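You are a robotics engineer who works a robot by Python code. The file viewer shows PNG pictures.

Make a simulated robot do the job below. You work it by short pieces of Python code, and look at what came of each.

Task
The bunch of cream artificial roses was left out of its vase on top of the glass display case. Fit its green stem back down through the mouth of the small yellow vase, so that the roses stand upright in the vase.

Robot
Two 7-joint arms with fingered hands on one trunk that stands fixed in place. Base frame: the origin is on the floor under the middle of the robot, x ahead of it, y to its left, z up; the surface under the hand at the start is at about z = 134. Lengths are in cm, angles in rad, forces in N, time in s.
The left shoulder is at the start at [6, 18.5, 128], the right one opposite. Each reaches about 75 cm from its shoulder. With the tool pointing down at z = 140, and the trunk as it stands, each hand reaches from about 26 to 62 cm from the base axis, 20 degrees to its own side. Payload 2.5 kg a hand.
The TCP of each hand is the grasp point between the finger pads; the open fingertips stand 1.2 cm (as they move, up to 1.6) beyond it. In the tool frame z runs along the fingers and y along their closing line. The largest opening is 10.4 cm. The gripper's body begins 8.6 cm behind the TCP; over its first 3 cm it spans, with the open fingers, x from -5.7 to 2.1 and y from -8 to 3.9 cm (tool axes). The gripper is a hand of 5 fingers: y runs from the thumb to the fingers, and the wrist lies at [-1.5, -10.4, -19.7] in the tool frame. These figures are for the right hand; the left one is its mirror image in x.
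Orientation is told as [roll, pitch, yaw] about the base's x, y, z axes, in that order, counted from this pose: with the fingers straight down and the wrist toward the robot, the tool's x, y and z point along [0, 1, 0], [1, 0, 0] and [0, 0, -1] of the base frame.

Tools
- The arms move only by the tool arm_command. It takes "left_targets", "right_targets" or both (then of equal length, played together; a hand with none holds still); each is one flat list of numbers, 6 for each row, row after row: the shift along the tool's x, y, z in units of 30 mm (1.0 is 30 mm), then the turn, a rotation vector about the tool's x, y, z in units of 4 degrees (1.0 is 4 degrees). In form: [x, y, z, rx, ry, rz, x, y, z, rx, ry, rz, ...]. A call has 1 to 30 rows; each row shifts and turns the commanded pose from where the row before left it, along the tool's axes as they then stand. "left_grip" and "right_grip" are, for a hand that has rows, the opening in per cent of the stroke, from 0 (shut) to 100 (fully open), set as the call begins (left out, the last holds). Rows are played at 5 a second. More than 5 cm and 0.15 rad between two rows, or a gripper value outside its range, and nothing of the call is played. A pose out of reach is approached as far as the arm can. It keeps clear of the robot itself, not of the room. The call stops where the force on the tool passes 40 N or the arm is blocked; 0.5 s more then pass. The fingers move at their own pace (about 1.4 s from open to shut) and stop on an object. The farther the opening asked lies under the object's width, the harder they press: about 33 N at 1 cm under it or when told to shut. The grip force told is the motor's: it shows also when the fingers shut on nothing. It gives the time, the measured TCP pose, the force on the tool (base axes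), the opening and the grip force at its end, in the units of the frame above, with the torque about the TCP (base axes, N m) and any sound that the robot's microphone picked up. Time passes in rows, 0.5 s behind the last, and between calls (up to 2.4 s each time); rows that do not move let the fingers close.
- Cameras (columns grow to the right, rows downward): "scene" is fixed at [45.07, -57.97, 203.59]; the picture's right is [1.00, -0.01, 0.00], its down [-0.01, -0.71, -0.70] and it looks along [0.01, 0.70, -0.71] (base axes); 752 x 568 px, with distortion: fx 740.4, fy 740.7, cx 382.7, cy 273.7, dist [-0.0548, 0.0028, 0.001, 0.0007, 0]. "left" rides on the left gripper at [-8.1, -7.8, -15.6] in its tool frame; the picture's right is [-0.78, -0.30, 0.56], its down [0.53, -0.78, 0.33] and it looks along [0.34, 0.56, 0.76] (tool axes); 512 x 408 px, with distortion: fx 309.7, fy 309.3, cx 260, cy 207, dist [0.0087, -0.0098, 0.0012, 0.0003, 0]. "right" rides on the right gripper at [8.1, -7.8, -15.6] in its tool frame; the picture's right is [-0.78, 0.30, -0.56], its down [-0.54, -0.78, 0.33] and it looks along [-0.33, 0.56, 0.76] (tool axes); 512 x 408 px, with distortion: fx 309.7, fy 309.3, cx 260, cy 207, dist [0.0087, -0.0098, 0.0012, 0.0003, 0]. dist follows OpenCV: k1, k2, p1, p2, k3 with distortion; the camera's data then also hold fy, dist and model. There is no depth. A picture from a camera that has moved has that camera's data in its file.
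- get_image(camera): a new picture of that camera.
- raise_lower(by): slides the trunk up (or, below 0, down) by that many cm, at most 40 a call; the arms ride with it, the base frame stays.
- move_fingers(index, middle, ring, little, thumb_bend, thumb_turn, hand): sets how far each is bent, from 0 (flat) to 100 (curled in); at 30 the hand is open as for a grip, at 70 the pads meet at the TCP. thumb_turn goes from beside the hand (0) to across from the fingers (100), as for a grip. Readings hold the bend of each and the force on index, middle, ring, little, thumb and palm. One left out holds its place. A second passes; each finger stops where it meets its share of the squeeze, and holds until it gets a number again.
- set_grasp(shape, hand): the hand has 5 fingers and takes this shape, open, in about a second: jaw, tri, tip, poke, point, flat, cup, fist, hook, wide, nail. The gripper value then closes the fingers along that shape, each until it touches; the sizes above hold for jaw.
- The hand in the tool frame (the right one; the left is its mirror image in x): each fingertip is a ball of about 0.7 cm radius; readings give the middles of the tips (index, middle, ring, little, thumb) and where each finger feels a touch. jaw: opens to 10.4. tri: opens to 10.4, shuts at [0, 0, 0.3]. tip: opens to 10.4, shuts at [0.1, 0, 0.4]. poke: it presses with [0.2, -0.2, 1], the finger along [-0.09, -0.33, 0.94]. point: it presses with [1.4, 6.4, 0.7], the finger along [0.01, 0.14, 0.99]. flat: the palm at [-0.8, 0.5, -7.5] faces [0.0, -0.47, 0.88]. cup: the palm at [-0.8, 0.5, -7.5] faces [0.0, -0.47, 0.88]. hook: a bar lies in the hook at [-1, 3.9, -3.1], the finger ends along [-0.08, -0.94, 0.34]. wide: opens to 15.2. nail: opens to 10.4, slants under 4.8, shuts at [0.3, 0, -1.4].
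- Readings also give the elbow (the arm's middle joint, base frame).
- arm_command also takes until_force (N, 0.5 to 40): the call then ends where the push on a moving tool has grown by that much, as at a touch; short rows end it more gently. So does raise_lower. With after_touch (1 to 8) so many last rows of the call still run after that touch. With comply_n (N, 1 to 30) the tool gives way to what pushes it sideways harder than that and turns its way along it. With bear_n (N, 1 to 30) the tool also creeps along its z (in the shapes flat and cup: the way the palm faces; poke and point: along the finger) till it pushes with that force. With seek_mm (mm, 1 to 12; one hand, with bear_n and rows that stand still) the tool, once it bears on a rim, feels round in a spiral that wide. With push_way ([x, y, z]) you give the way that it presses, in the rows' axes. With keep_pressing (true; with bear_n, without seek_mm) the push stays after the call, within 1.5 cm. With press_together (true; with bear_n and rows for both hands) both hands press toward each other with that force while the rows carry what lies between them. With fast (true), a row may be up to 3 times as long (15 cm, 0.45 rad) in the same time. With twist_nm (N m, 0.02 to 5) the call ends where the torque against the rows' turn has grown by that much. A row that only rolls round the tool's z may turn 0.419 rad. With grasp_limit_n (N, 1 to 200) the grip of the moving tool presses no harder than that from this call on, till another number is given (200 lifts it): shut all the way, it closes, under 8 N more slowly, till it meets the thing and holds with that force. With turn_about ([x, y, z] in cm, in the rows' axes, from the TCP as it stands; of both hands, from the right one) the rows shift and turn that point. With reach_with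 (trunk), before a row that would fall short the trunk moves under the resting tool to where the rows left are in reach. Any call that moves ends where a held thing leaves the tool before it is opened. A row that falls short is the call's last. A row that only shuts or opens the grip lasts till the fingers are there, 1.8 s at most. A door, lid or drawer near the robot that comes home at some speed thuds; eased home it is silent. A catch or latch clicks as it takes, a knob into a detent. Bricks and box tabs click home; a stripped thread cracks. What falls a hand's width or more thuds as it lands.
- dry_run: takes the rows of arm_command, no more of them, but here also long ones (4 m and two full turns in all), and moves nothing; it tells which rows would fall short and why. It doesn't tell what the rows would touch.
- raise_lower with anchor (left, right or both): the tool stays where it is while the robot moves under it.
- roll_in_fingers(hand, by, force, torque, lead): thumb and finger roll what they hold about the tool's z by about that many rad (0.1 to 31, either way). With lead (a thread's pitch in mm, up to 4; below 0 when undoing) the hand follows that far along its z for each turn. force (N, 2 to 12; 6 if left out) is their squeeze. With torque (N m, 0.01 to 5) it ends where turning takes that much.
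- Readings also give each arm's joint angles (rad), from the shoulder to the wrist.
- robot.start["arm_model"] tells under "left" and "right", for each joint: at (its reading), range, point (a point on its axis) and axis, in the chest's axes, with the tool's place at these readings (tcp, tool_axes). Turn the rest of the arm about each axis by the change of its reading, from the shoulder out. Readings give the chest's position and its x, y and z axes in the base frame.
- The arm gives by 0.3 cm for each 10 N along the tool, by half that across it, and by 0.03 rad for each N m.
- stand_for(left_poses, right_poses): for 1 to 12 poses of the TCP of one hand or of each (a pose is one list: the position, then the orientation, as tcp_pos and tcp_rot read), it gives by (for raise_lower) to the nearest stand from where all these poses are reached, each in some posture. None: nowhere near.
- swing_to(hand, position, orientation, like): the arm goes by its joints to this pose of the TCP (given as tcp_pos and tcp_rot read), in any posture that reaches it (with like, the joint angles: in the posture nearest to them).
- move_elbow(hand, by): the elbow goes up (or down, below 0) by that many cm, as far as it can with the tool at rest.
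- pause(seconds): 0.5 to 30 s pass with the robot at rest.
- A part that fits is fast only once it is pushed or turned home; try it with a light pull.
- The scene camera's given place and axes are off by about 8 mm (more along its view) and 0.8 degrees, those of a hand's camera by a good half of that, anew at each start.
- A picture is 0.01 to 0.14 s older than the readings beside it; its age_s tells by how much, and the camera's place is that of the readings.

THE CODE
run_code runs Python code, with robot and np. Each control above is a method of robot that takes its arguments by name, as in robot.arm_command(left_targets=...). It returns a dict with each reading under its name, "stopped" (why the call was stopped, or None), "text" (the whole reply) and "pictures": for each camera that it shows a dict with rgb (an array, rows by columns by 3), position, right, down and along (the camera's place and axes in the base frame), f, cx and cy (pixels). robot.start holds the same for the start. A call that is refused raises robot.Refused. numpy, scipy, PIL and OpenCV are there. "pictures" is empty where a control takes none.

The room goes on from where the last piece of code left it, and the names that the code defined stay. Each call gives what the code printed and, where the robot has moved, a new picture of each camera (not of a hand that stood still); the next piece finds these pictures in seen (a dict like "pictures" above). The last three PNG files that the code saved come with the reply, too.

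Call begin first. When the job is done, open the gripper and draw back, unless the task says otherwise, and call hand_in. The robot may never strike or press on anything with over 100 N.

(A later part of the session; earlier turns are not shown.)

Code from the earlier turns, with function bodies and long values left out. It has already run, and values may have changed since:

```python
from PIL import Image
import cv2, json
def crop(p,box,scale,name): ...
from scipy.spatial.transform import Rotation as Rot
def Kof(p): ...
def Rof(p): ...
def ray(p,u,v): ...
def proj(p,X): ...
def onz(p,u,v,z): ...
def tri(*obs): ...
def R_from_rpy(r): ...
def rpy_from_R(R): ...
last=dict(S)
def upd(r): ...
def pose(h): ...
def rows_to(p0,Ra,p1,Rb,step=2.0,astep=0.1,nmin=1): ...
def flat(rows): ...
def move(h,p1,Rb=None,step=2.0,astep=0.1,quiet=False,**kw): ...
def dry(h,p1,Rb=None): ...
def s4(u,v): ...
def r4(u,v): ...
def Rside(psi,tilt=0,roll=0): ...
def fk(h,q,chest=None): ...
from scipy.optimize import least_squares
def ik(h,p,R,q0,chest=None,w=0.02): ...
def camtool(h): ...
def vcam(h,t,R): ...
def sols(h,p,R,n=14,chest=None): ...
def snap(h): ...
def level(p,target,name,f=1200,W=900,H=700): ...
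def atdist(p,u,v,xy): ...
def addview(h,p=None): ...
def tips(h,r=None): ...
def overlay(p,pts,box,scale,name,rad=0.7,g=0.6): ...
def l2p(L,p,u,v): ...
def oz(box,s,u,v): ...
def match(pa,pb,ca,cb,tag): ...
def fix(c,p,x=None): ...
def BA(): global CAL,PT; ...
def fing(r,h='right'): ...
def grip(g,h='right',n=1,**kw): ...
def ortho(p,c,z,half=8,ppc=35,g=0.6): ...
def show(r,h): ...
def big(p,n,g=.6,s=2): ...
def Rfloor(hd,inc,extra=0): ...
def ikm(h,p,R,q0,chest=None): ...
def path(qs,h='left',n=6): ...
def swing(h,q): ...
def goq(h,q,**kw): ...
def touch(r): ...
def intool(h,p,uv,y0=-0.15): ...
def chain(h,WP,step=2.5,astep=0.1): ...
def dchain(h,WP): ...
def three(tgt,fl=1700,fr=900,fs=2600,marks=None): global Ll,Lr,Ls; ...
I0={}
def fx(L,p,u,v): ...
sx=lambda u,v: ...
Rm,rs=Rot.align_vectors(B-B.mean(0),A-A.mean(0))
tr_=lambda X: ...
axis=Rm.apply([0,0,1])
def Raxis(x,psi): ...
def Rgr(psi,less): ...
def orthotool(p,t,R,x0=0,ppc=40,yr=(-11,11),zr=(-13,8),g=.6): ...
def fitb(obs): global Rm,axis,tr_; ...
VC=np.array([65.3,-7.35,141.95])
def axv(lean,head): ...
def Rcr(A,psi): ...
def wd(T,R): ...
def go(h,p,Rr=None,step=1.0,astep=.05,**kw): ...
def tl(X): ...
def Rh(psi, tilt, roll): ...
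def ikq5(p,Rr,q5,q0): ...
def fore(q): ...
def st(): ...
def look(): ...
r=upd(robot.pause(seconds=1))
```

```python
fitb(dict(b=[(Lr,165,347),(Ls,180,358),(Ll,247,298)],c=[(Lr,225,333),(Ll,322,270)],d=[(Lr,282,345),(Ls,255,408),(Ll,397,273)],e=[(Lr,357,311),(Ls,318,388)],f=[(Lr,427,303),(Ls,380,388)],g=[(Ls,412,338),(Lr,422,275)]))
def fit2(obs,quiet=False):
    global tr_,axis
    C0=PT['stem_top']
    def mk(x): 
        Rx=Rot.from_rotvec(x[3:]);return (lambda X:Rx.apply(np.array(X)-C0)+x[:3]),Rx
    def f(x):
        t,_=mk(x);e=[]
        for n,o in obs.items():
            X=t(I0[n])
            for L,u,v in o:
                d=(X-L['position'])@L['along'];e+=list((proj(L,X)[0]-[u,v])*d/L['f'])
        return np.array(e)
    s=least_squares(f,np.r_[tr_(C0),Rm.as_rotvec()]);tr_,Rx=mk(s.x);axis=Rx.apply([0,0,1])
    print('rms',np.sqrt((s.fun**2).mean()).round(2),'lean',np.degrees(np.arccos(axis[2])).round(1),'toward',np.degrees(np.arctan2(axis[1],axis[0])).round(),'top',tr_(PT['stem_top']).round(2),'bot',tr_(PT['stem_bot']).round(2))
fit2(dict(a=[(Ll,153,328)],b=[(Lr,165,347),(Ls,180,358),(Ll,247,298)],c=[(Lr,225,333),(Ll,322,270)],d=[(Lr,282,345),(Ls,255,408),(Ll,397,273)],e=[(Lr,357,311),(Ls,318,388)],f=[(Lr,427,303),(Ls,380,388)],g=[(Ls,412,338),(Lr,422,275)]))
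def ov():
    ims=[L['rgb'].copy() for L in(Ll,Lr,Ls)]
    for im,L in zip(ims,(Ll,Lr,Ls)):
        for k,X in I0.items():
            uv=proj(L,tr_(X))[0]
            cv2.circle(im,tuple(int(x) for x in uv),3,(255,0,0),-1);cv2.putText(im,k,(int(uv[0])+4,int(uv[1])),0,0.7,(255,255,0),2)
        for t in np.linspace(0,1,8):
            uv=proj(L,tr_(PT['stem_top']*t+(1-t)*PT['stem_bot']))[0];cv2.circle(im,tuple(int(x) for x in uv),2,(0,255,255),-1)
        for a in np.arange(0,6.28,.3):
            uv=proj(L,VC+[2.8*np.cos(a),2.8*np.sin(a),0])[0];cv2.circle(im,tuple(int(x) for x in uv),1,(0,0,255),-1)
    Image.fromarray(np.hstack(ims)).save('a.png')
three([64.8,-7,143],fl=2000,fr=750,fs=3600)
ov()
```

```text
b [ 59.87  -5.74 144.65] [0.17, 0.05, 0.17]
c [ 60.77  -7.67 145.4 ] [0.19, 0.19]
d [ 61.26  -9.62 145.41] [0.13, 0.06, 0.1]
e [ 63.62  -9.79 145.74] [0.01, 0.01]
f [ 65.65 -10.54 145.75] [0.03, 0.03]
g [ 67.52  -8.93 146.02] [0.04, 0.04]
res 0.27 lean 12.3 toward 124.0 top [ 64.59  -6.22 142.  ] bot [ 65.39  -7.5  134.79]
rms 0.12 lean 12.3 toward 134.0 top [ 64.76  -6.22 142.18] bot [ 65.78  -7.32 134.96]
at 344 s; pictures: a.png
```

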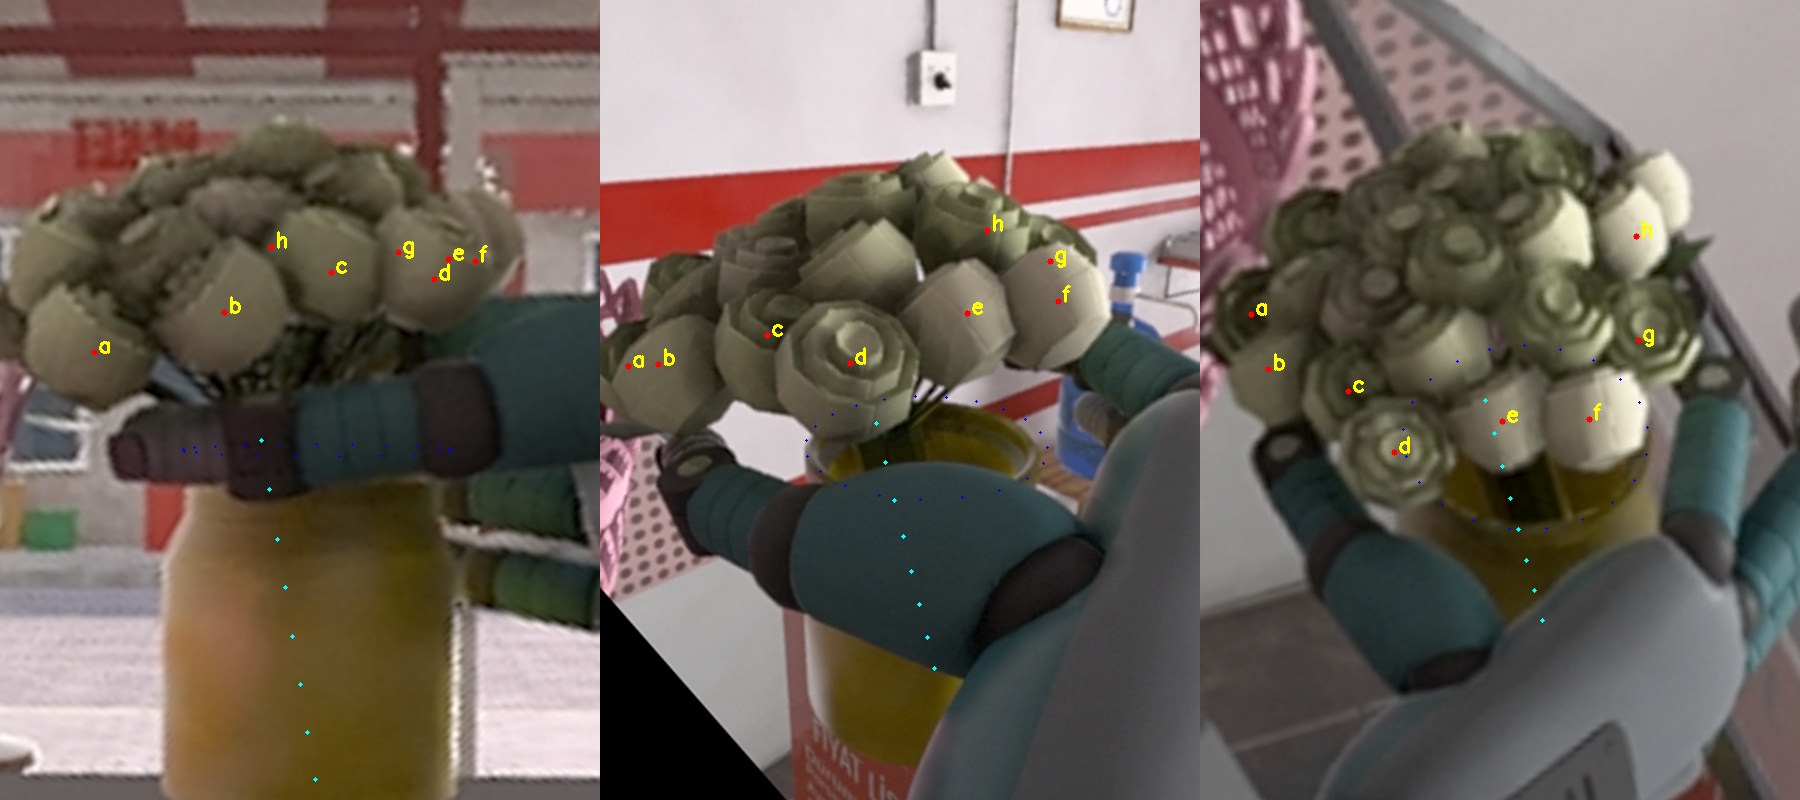

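```python
r=go('right',[65.55,-5.35,142.75],Rh(80,1,4.5),step=.15,astep=.01,until_force=3);st()
r=upd(robot.pause(seconds=2));touch(r);fing(r)
three([64.8,-7,143],fl=2000,fr=750,fs=3600)
```

```text
t 345.8 stop None heard None | {'tcp_pos': [65.66, -5.15, 142.9], 'tcp_rot': [1.545, -0.081, -0.173], 'contact_force': [0.0, -0.4, 1.2], 'gripper_width': 6.81, 'joint angles': [2.14, 0.517, -2.215, 1.051, 0.719, 0.389, 2.925], 'elbow': [27.11, -30.6, 140.66]}
   fore (array([ 27.3, -30.5, 140.6]), array([ 41.5, -26.8, 141.3]), array([ 51.7, -22.9, 141.1]))
['left_mean force: [-0.04, 0.07, 0.0]', 'right_mean force: [0.05, -0.07, -0.28]']
fingers w 6.81 bend [48.0, 20.0, 20.0, 20.0, 36.0, 97.0] 
 tips [[0.59, 3.63, 0.39], [-1.08, 7.61, 0.07], [-2.87, 7.42, -0.44], [-4.64, 6.44, -2.42], [0.22, -4.62, 0.34]] F [0.1, 0.0, 0.0, 0.0, 0.1, 0.0]
at 348 s; pictures: scene, right, a.png
```

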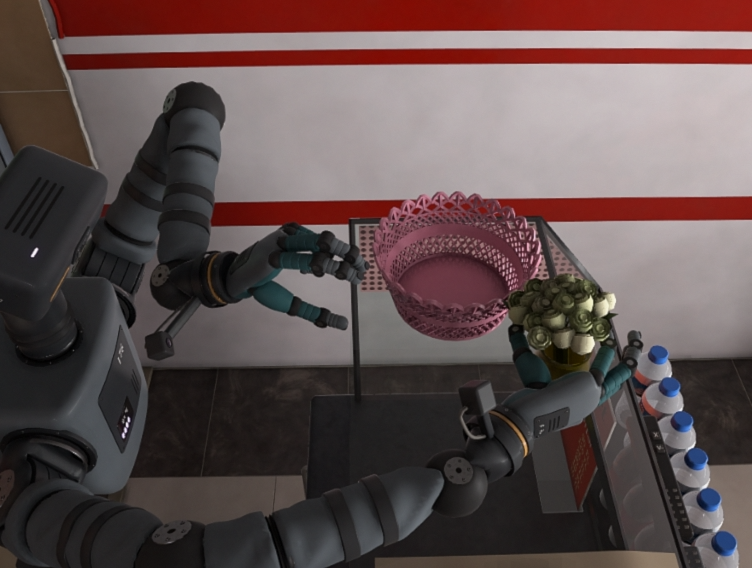

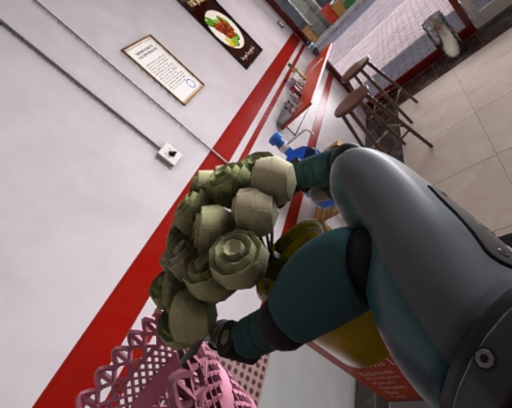

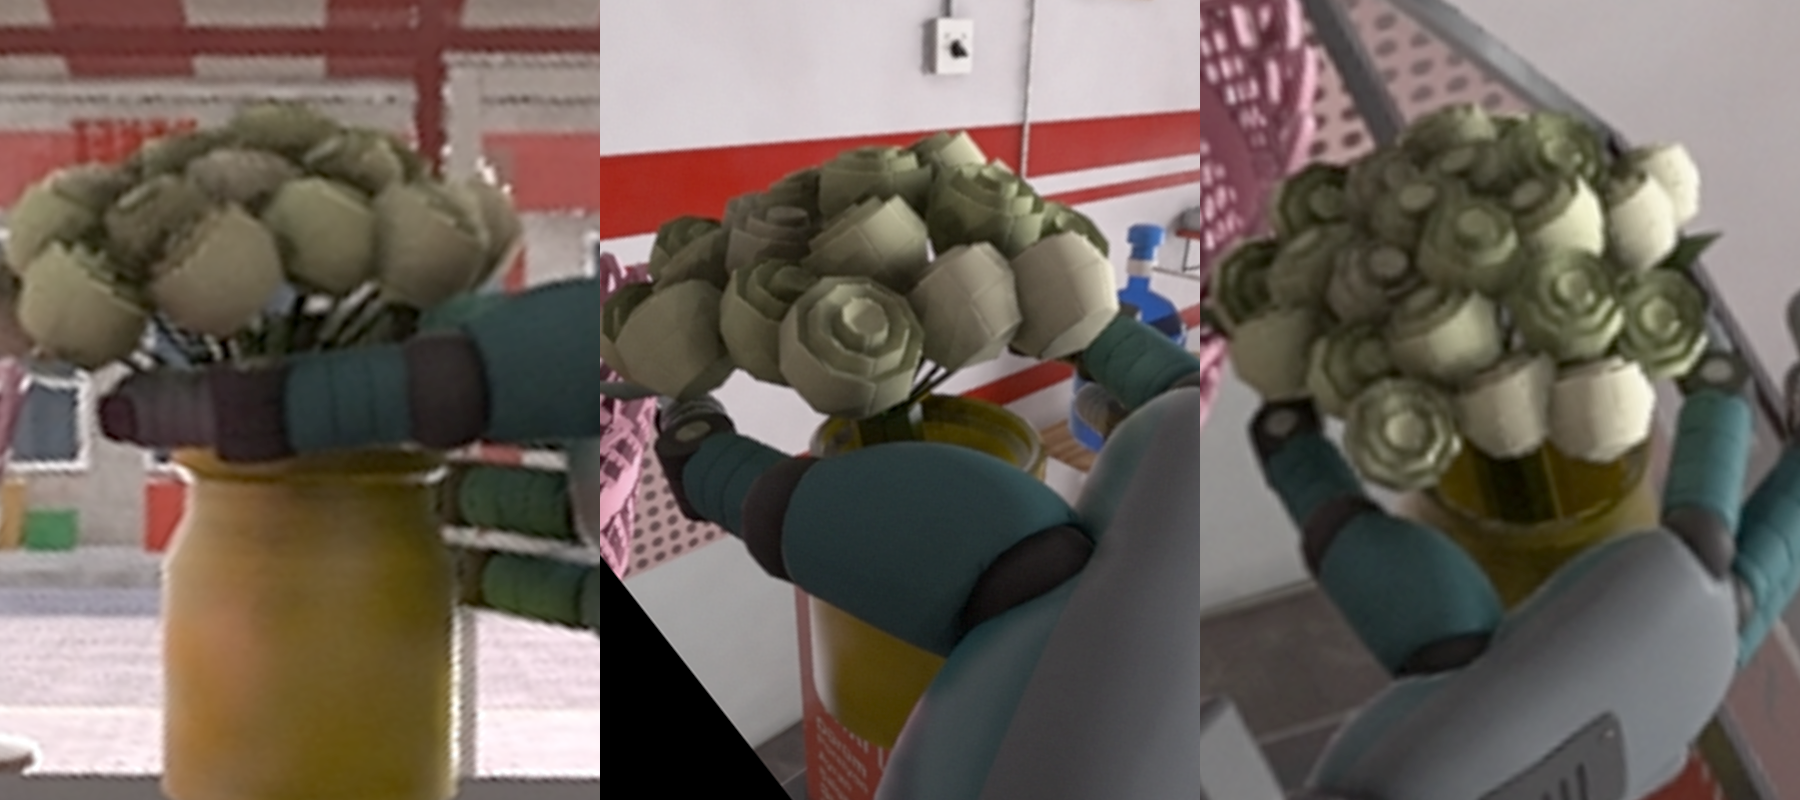

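```python
fit2(dict(a=[(Ll,85,305)],b=[(Lr,75,340),(Ls,75,350),(Ll,217,272)],c=[(Lr,178,320),(Ll,322,238),(Ls,155,370)],d=[(Lr,250,346),(Ls,200,435),(Ll,428,247)],e=[(Lr,365,305),(Ls,307,408)],f=[(Lr,465,297),(Ls,403,410)],g=[(Ls,458,325)],h=[(Ls,443,222)]))
ov()
print(tri((Ll,308,452),(Lr,327,448),(Ls,338,440)))
print(onz(Ls,338,525,141.95) if True else 0)
```

```text
rms 0.1 lean 9.2 toward 139.0 top [ 64.91  -6.02 142.68] bot [ 65.72  -6.79 135.39]
(array([ 65.52,  -7.26, 141.74]), [0.19, 0.13, 0.14])
[ 64.55889038  -9.92823329 141.95      ]
at 348 s; pictures: a.png
```

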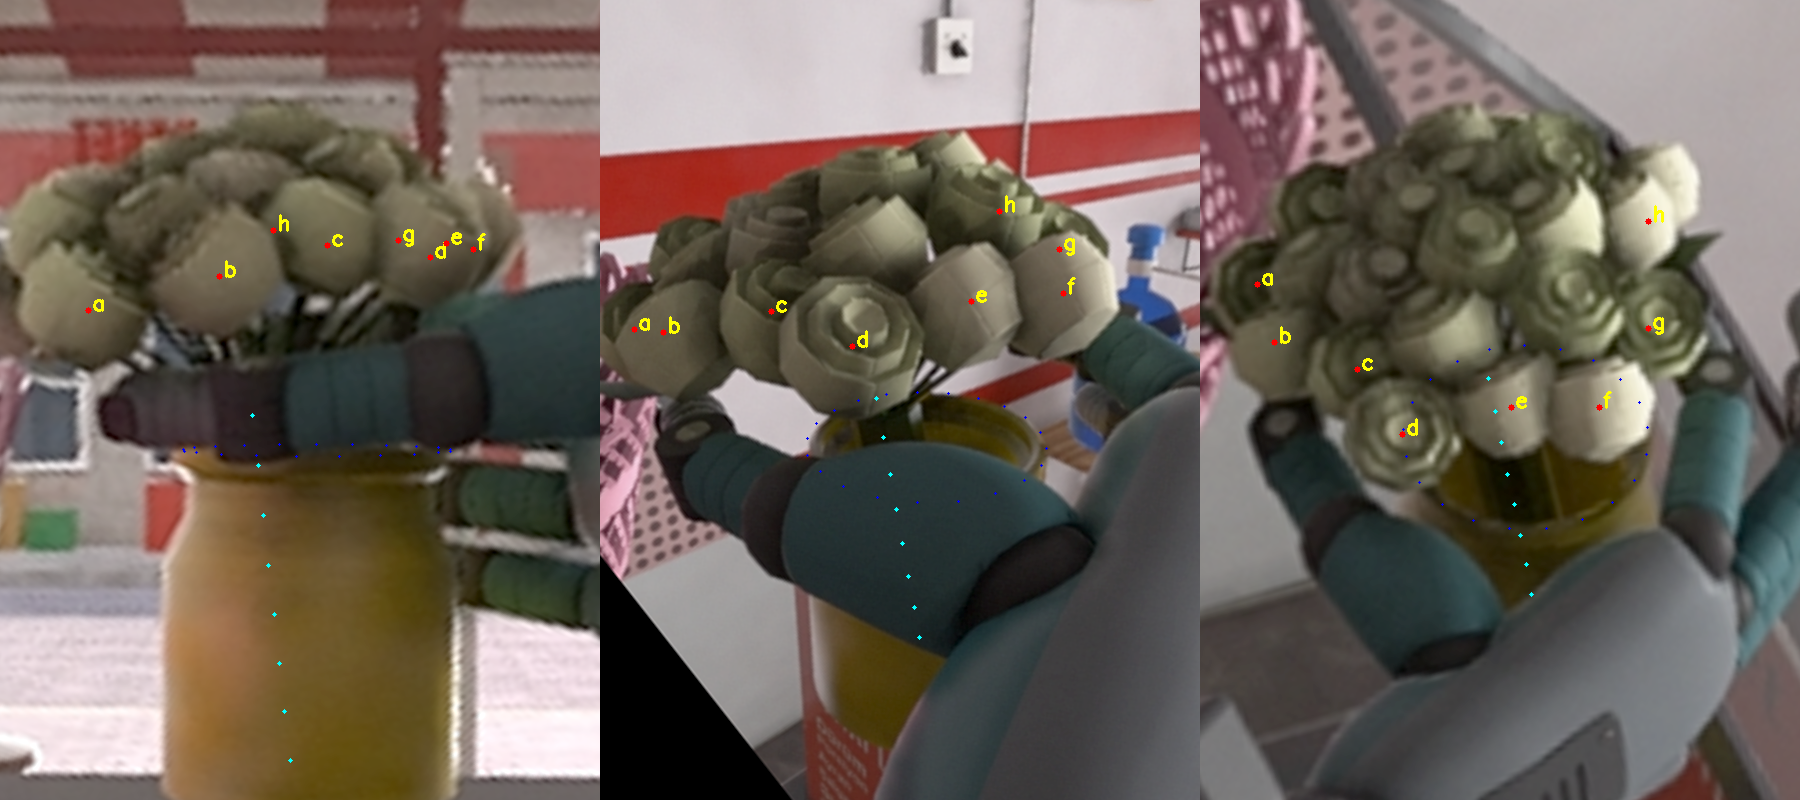

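```python
for tt in(97,95,93):
    r=upd(robot.move_fingers(hand='right',thumb_turn=tt));print(r['right_bend'],r['right_fingertips'][4],r['right_finger forces'])
r=go('right',[66.1,-5.2,142.7],Rh(80,1,4),step=.12,astep=.01,until_force=3);st()
r=upd(robot.pause(seconds=1));touch(r);fing(r)
three([64.8,-7,143],fl=2000,fr=750,fs=3600)
```

```text
[48.0, 20.0, 20.0, 20.0, 36.0, 96.0] [0.41, -4.61, 0.24] [0.0, 0.0, 0.0, 0.0, 0.1, 0.1]
[48.0, 20.0, 20.0, 20.0, 36.0, 95.0] [0.77, -4.82, 0.33] [0.1, 0.0, 0.0, 0.0, 0.0, 0.0]
[48.0, 20.0, 20.0, 20.0, 36.0, 94.0] [0.96, -4.75, 0.33] [0.2, 0.0, 0.1, 0.0, 0.1, 0.1]
t 351.8 stop None heard None | {'tcp_pos': [66.11, -5.22, 142.49], 'tcp_rot': [1.553, -0.071, -0.173], 'contact_force': [0.3, 1.1, -0.2], 'gripper_width': 6.95, 'joint angles': [2.124, 0.501, -2.218, 1.019, 0.723, 0.405, 2.939], 'elbow': [27.42, -30.04, 140.12]}
   fore (array([ 27.7, -30.1, 140.3]), array([ 41.5, -26.8, 141.1]), array([ 52.2, -22.8, 140.8]))
['left_mean force: [-0.17, -0.06, 0.16]', 'right_mean force: [0.0, -0.04, -0.47]']
fingers w 6.95 bend [48.0, 20.0, 20.0, 20.0, 36.0, 94.0] 
 tips [[0.59, 3.63, 0.39], [-1.08, 7.61, 0.07], [-2.87, 7.42, -0.44], [-4.64, 6.44, -2.42], [0.96, -4.75, 0.33]] F [0.1, 0.0, 0.0, 0.0, 0.2, 0.0]
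at 353 s; pictures: scene, right, a.png
```

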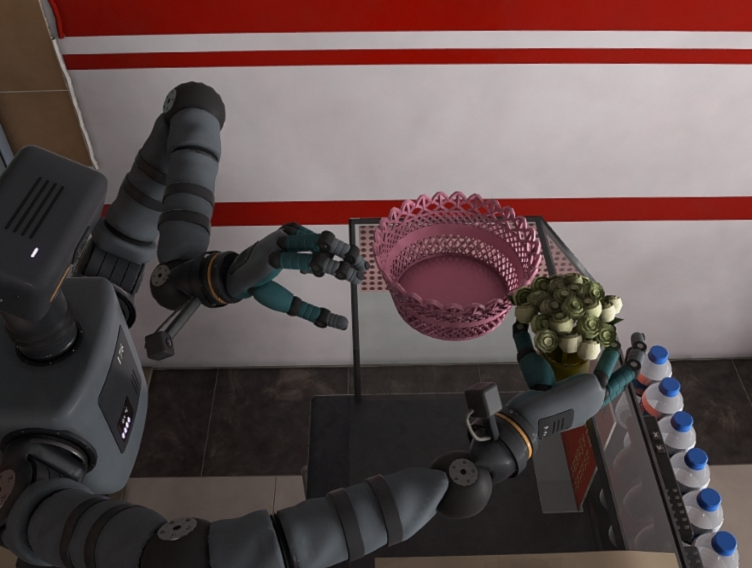

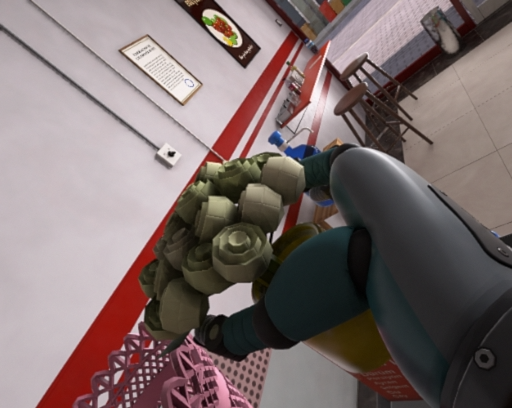

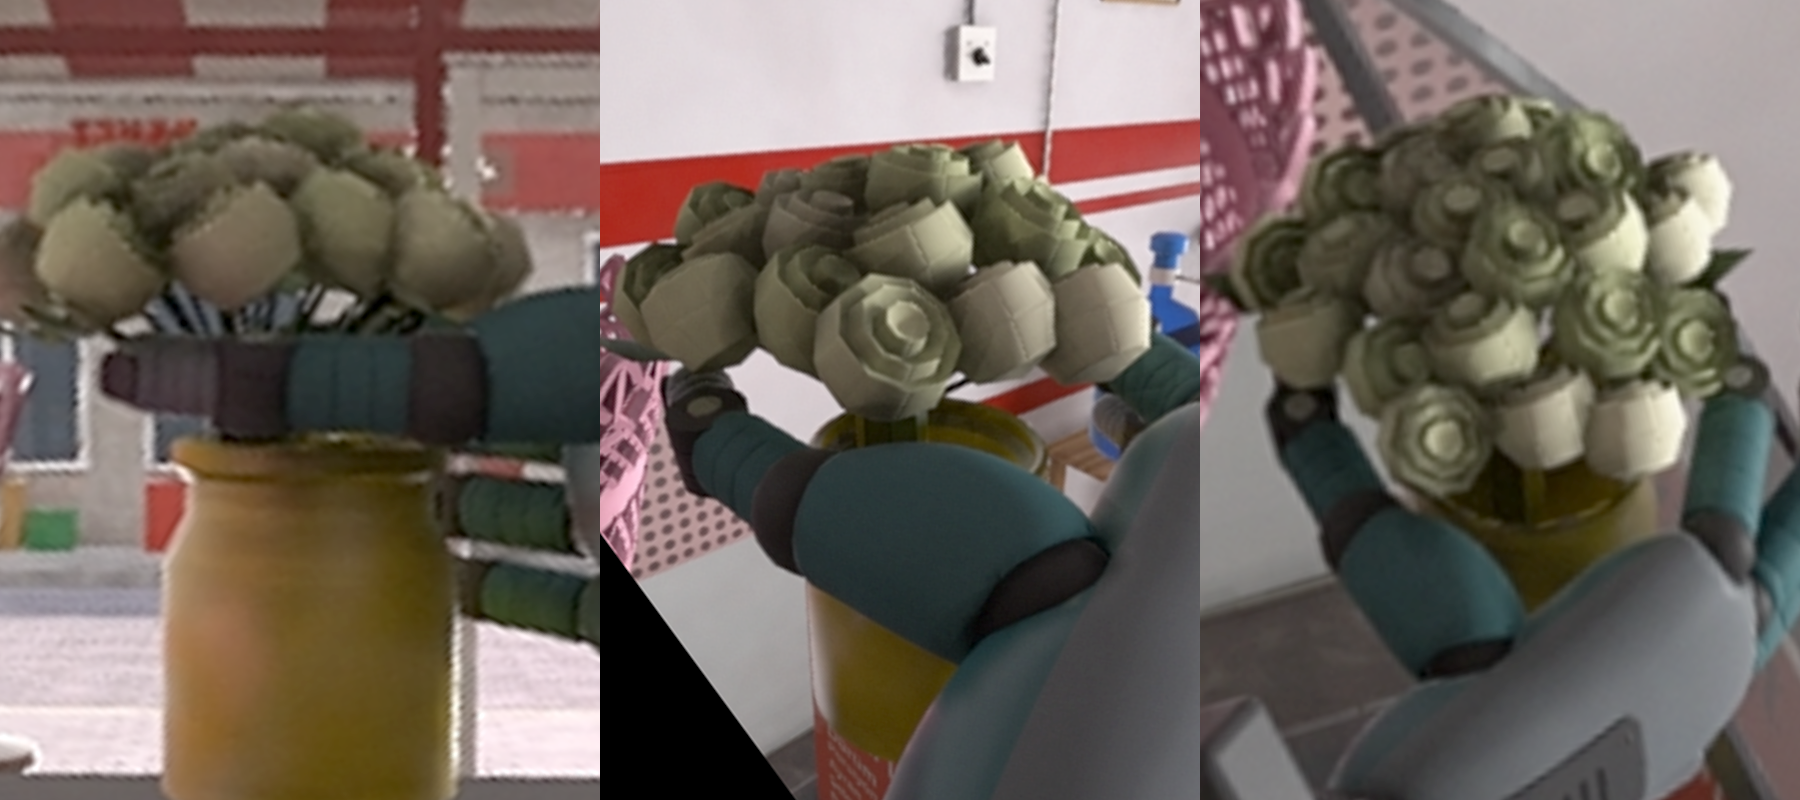

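```python
fit2(dict(a=[(Ll,97,260)],b=[(Lr,100,312),(Ls,110,338),(Ll,237,250)],c=[(Lr,210,310),(Ll,342,232),(Ls,190,365)],d=[(Lr,286,346),(Ls,233,440),(Ll,442,250)],e=[(Lr,400,320),(Ls,345,420)],f=[(Lr,497,325),(Ls,437,430)],g=[(Ls,490,343)],h=[(Ls,477,235)]))
ov()
```

```text
rms 0.12 lean 2.1 toward -151.0 top [ 65.25  -5.9  142.72] bot [ 65.42  -5.75 135.35]
at 353 s; pictures: a.png
```

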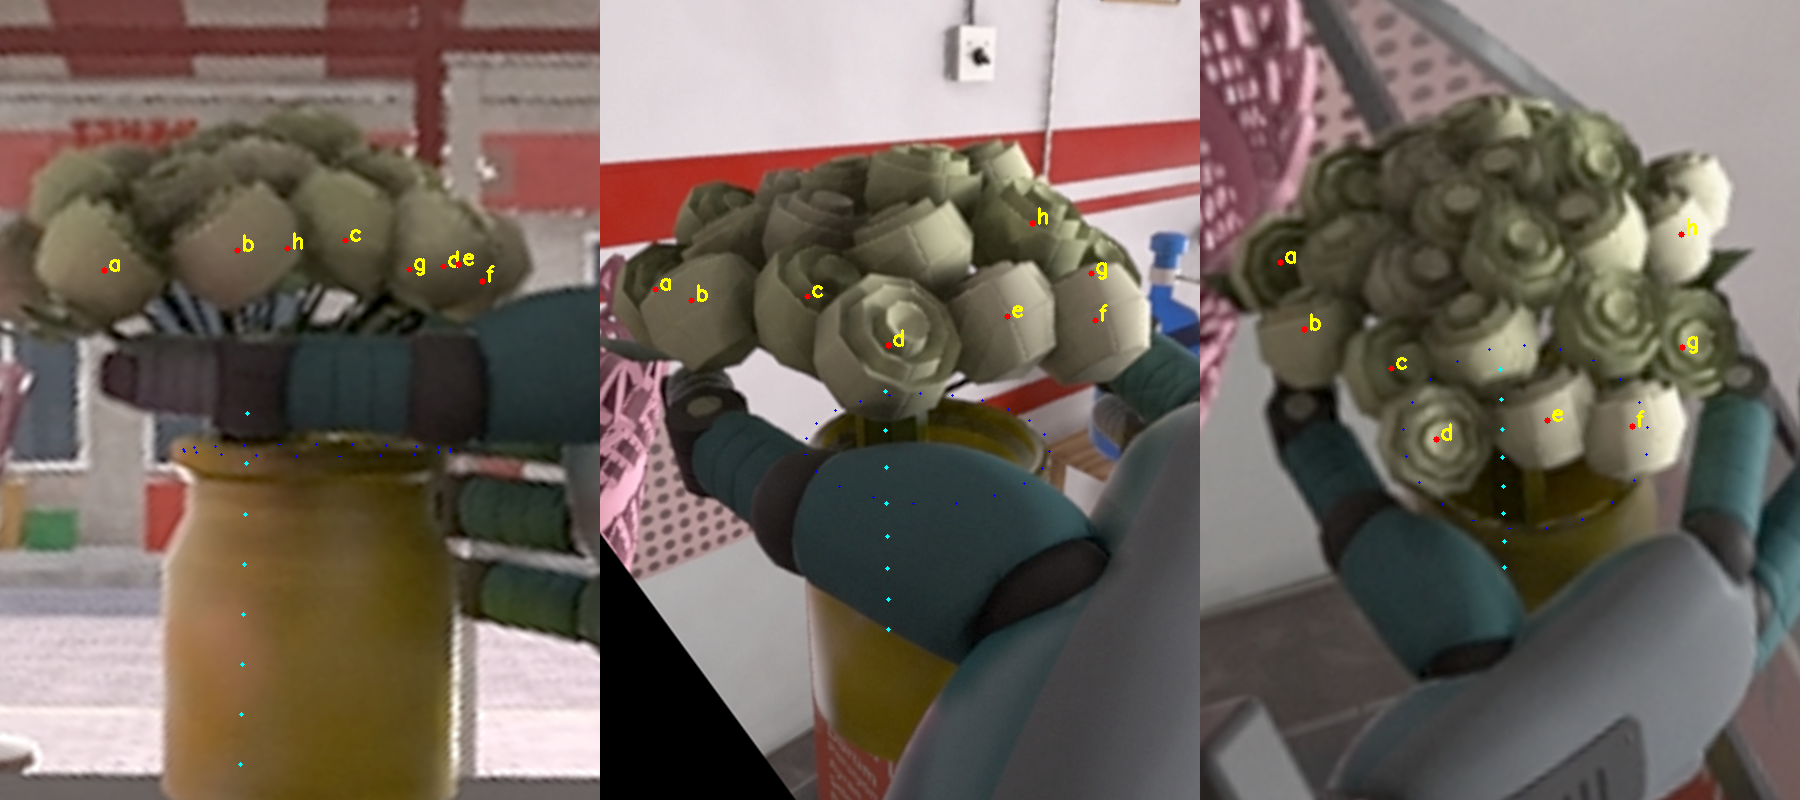

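```python
pa,Ra_=pose('right')
Pst=np.array([65.45,-5.9,142.7]);Rn=Rh(80,9,0.5)
Tn=Pst+[0.5,-0.1,0]+Rn@Ra_.T@(pa-Pst);print(pa,Tn)
r=go('right',Tn,Rn,step=.1,astep=.01,until_force=3);st()
r=upd(robot.pause(seconds=1));touch(r);fing(r)
three([64.8,-7,143],fl=2000,fr=750,fs=3600)
```

```text
[ 66.09  -5.21 142.52] [ 66.57251363  -5.3452172  142.38088205]
Traceback (most recent call last):
  File "code126", line 4, in <module>
    r=go('right',Tn,Rn,step=.1,astep=.01,until_force=3);st()
  File "code107", line 4, in go
    if 'every row is in reach' not in d: raise Exception(d)
                                         ^^^^^^^^^^^^^^^^^^
Exception: right hand would fall short: row 1 (row 1: joint 3, 7 at its end (1 is at the shoulder); short by 0.3 cm and 0.052 rad; another posture of the arm rea
at 353 s; pictures: scene
```

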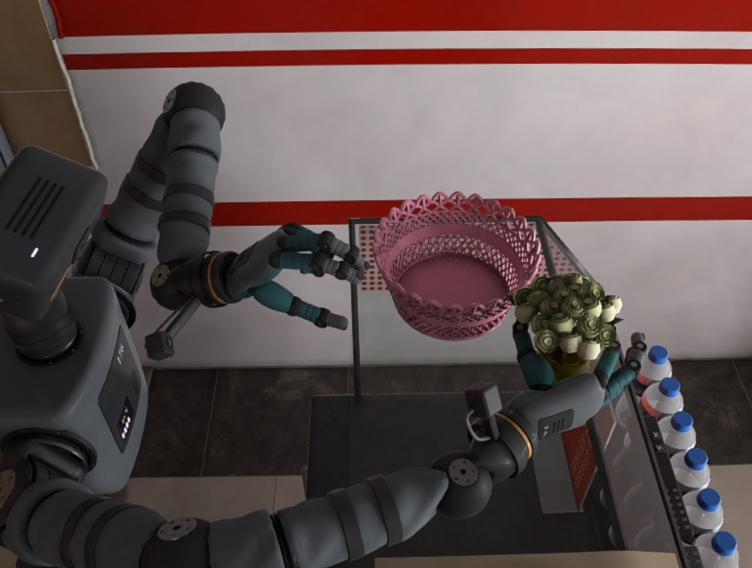

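```python
pa,Ra_=pose('right');qn=np.array(last['right_joint angles'])
for psi,tilt,roll in((80,8,4),(76,8,4),(72,8,4),(72,8,2),(76,8,2),(68,8,3)):
    Rn=Rh(psi,tilt,roll);D=Rn@Ra_.T
    Tn=Pst+[0.4,-0.1,0]+D@(pa-Pst);an=D@axis
    rows=chain('right',[(Tn,Rn)],step=.3,astep=.03)
    d=robot.dry_run(right_targets=flat(rows))['text'].split('\n')[0][:110]
    print(psi,tilt,roll,Tn.round(2),'lean',np.degrees(an[:2]).round(1),d)
    for q5 in(.7,1.0):
        q,e=ikq5(Tn,Rn,q5,qn);print('     ',q.round(2),round(e,2),fore(q)[1])
```

```text
80 8 4 [ 66.49  -5.34 142.42] lean [-0.6  5.8] every row is in reach
      [ 2.2   0.4  -2.43  0.93  0.76  0.5   3.  ] 0.38 [ 41.5 -25.8 143.1]
      [ 2.24  0.35 -2.57  0.92  0.93  0.55  2.94] 0.27 [ 41.5 -25.2 143.6]
76 8 4 [ 66.53  -5.38 142.42] lean [-0.2  5.8] every row is in reach
      [ 2.24  0.43 -2.4   1.02  0.74  0.37  3.  ] 0.19 [ 41.5 -25.4 143.3]
      [ 2.29  0.37 -2.57  1.02  0.99  0.43  2.89] 0.07 [ 41.5 -24.7 144. ]
72 8 4 [ 66.57  -5.43 142.42] lean [0.2 5.8] every row is in reach
      [ 2.26  0.46 -2.36  1.11  0.72  0.23  3.  ] 0.08 [ 41.5 -24.7 143.5]
      [ 2.31  0.4  -2.51  1.11  1.    0.29  2.83] 0.0 [ 41.5 -24.1 144.1]
72 8 2 [ 66.56  -5.43 142.41] lean [2.1 5.2] every row is in reach
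      [ 2.28  0.45 -2.4   1.12  0.77  0.23  3.  ] 0.32 [ 41.5 -24.5 143.7]
      [ 2.33  0.38 -2.56  1.1   1.    0.31  2.9 ] 0.0 [ 41.5 -23.8 144.5]
76 8 2 [ 66.52  -5.38 142.41] lean [1.7 5.4] every row is in reach
      [ 2.26  0.42 -2.44  1.04  0.79  0.36  3.  ] 0.47 [ 41.5 -25.2 143.5]
      [ 2.29  0.37 -2.57  1.02  0.96  0.42  2.95] 0.23 [ 41.5 -24.6 144.1]
68 8 3 [ 66.61  -5.48 142.42] lean [1.5 5.4] every row is in reach
      [ 2.28  0.47 -2.34  1.19  0.72  0.1   3.  ] 0.11 [ 41.5 -23.8 143.7]
      [ 2.32  0.43 -2.43  1.18  1.    0.14  2.8 ] 0.0 [ 41.5 -23.4 144.1]
at 353 s; pictures: scene
```

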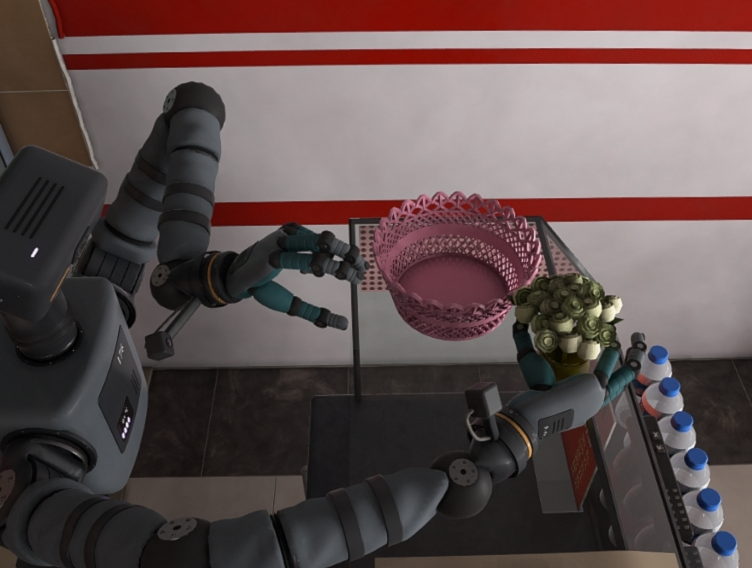

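```python
Rn=Rh(73,9,2.5);D=Rn@Ra_.T
Tn=Pst+[0.3,-0.15,0.1]+D@(pa-Pst)
r=go('right',Tn,Rn,step=.1,astep=.01,until_force=3);st()
r=upd(robot.pause(seconds=1));touch(r);fing(r)
three([64.8,-7,143],fl=2000,fr=750,fs=3600)
```

```text
t 357.0 stop None heard None | {'tcp_pos': [66.46, -5.63, 142.6], 'tcp_rot': [1.416, -0.04, -0.295], 'contact_force': [0.1, 0.2, -0.5], 'gripper_width': 6.95, 'joint angles': [2.327, 0.412, -2.494, 1.103, 0.813, 0.302, 3.023], 'elbow': [25.63, -28.38, 144.36]}
   fore (array([ 25.7, -28.2, 144.7]), array([ 41.5, -24.4, 144.7]), array([ 50.3, -21.4, 143.9]))
['left_mean force: [-0.02, -0.23, -0.14]', 'right_mean force: [-0.15, -0.2, -0.43]']
fingers w 6.95 bend [48.0, 20.0, 20.0, 20.0, 36.0, 94.0] 
 tips [[0.59, 3.63, 0.39], [-1.08, 7.61, 0.07], [-2.87, 7.42, -0.44], [-4.64, 6.44, -2.42], [0.96, -4.75, 0.33]] F [0.1, 0.0, 0.1, 0.1, 0.1, 0.0]
at 358 s; pictures: scene, right, a.png
```

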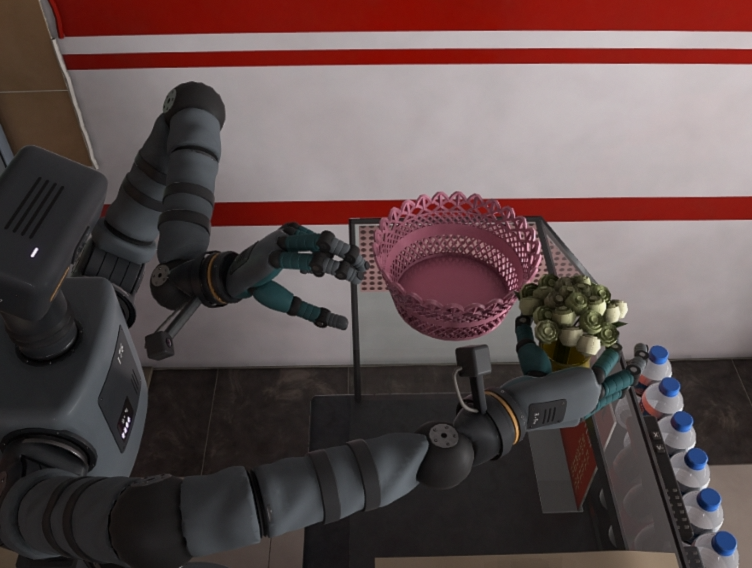

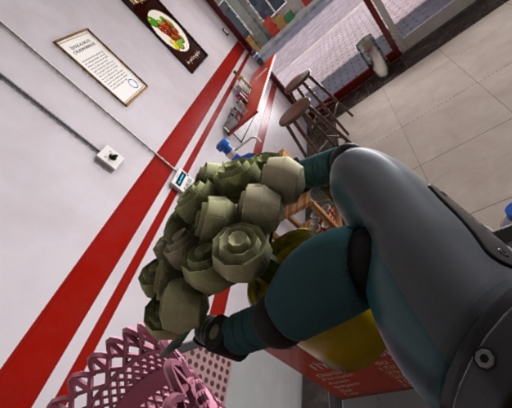

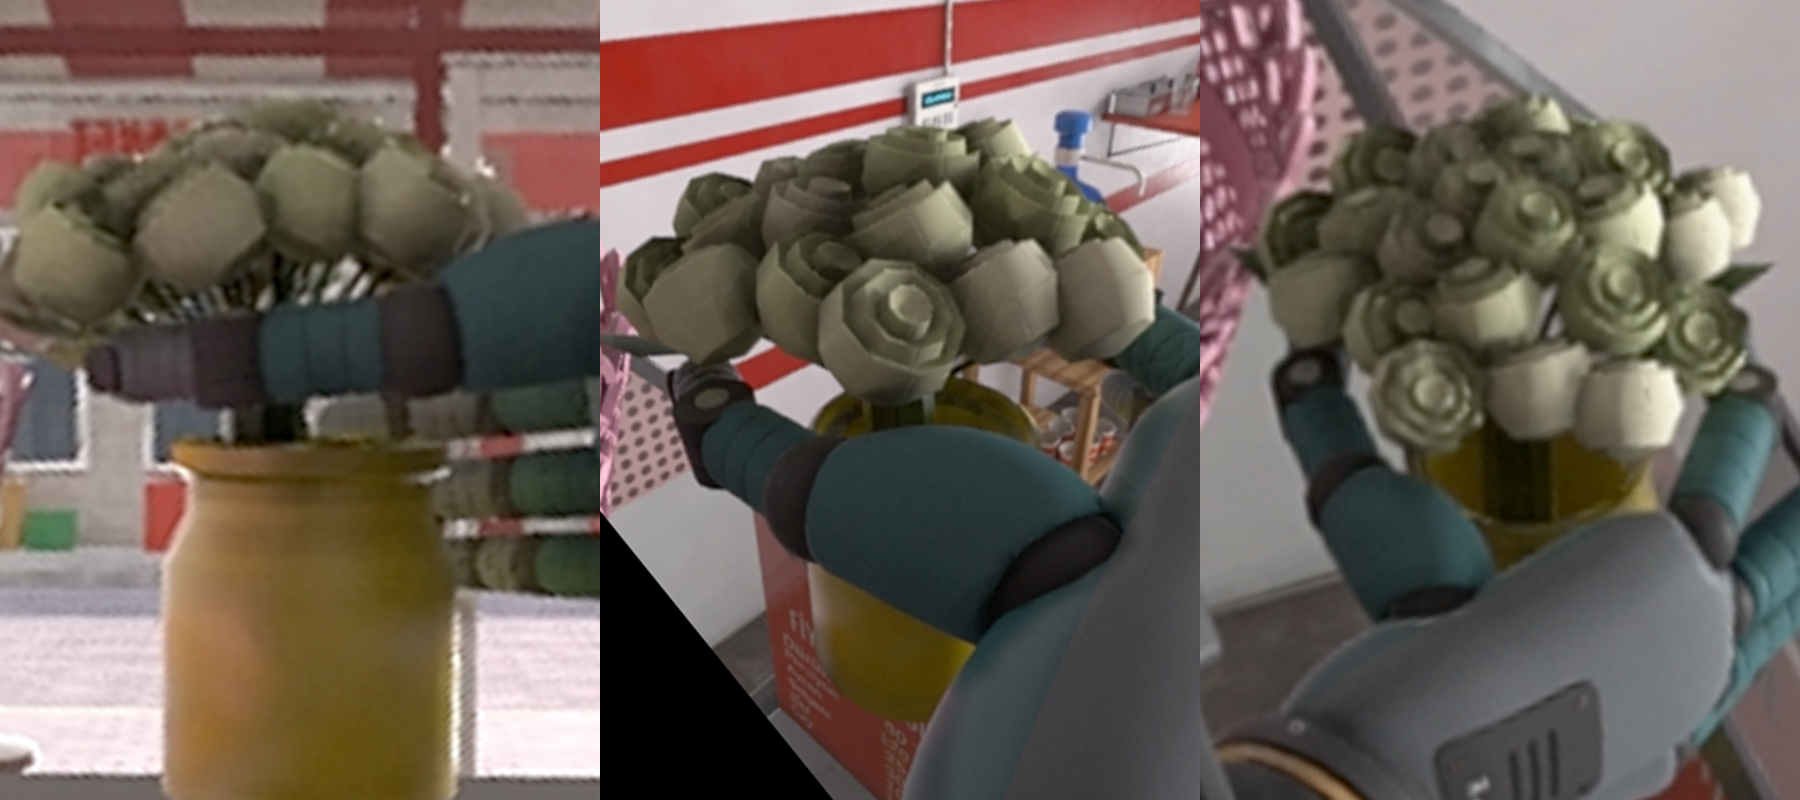

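```python
fit2(dict(a=[(Ll,72,260)],b=[(Lr,103,303),(Ls,120,297),(Ll,200,222)],c=[(Lr,212,298),(Ll,308,200),(Ls,190,322)],d=[(Lr,290,330),(Ls,228,393),(Ll,415,207)],e=[(Lr,404,300),(Ls,338,390)],f=[(Lr,503,298),(Ls,427,405)],g=[(Ls,500,338)],h=[(Ls,498,238)]))
ov()
print(tri((Ll,268,440),(Lr,300,410),(Ls,315,425)))
print(tri((Ll,311,447),(Lr,325,428),(Ls,332,440)))
```

```text
rms 0.12 lean 7.0 toward 69.0 top [ 65.45  -6.18 142.93] bot [ 65.06  -6.99 135.62]
(array([ 65.31,  -6.54, 142.06]), [0.24, 0.19, 0.4])
(array([ 65.42,  -7.3 , 141.96]), [0.09, 0.09, 0.18])
at 358 s; pictures: a.png
```

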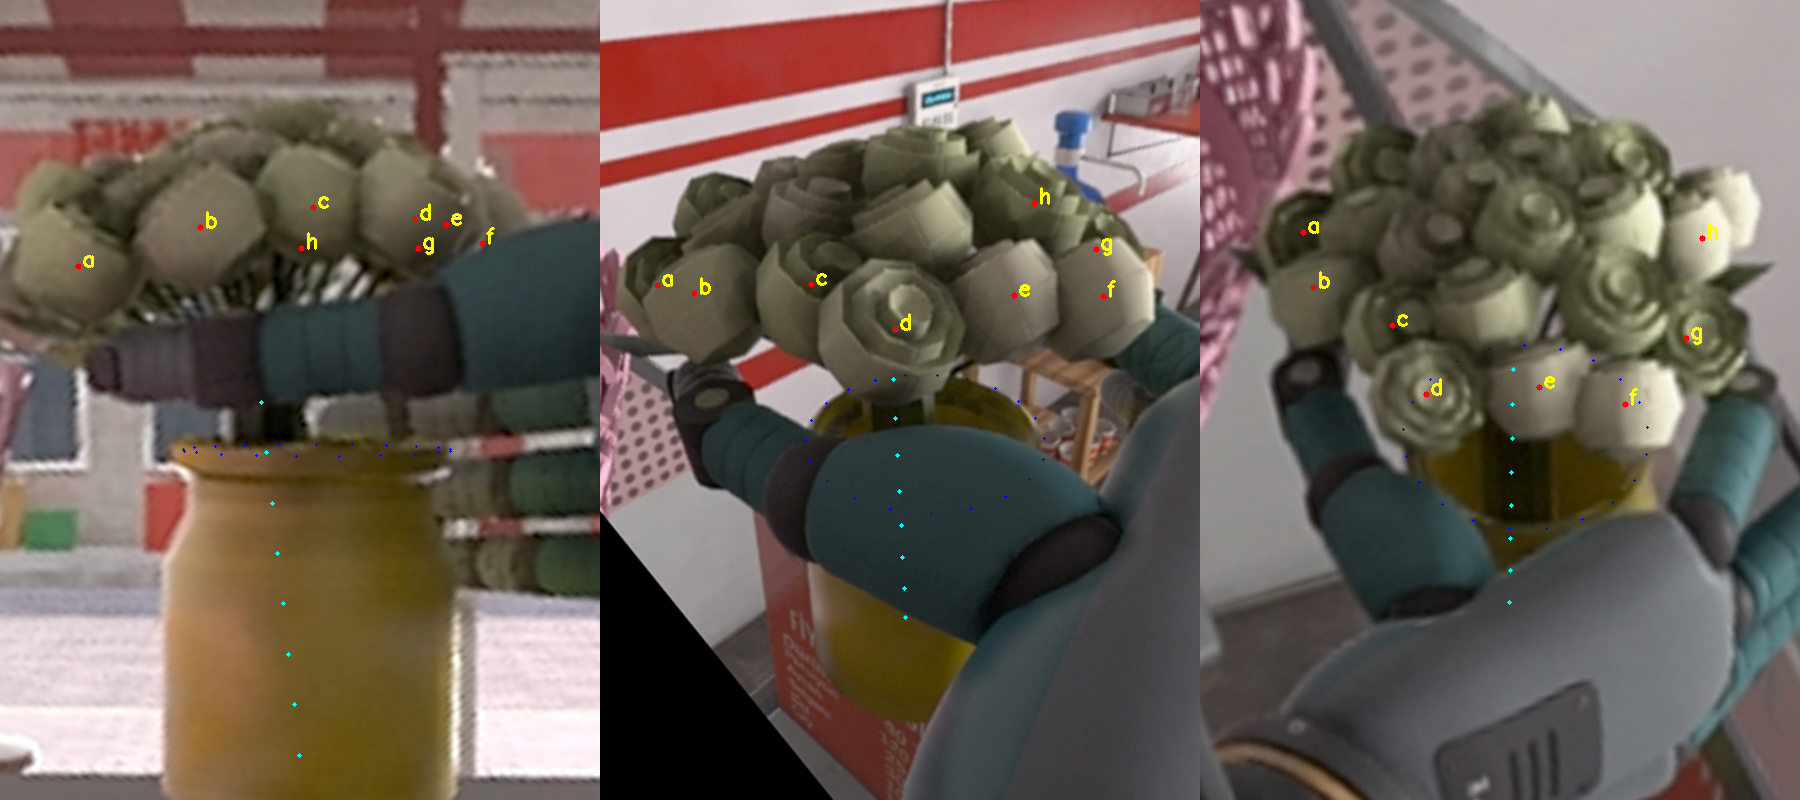

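```python
pa,Ra_=pose('right')
r=go('right',pa+[0.32,0.3,-0.5],Rh(73,9,3),step=.1,astep=.01,until_force=3);st()
r=upd(robot.pause(seconds=2));touch(r);fing(r)
three([64.8,-7,143],fl=2000,fr=750,fs=3600)
```

```text
t 359.7 stop None heard None | {'tcp_pos': [66.73, -5.46, 142.11], 'tcp_rot': [1.412, -0.051, -0.284], 'contact_force': [-0.1, 0.2, 0.1], 'gripper_width': 6.95, 'joint angles': [2.3, 0.407, -2.48, 1.082, 0.81, 0.309, 3.004], 'elbow': [25.81, -27.95, 143.96]}
   fore (array([ 26.1, -28.1, 144.2]), array([ 41.5, -24.4, 144.2]), array([ 50.8, -21.3, 143.3]))
['left_mean force: [-0.13, -0.02, 0.11]', 'right_mean force: [-0.04, 0.04, -0.35]']
fingers w 6.95 bend [48.0, 20.0, 20.0, 20.0, 36.0, 94.0] 
 tips [[0.59, 3.63, 0.39], [-1.08, 7.61, 0.07], [-2.87, 7.42, -0.44], [-4.64, 6.44, -2.42], [0.96, -4.75, 0.33]] F [0.1, 0.0, 0.1, 0.1, 0.1, 0.0]
at 362 s; pictures: scene, right, a.png
```

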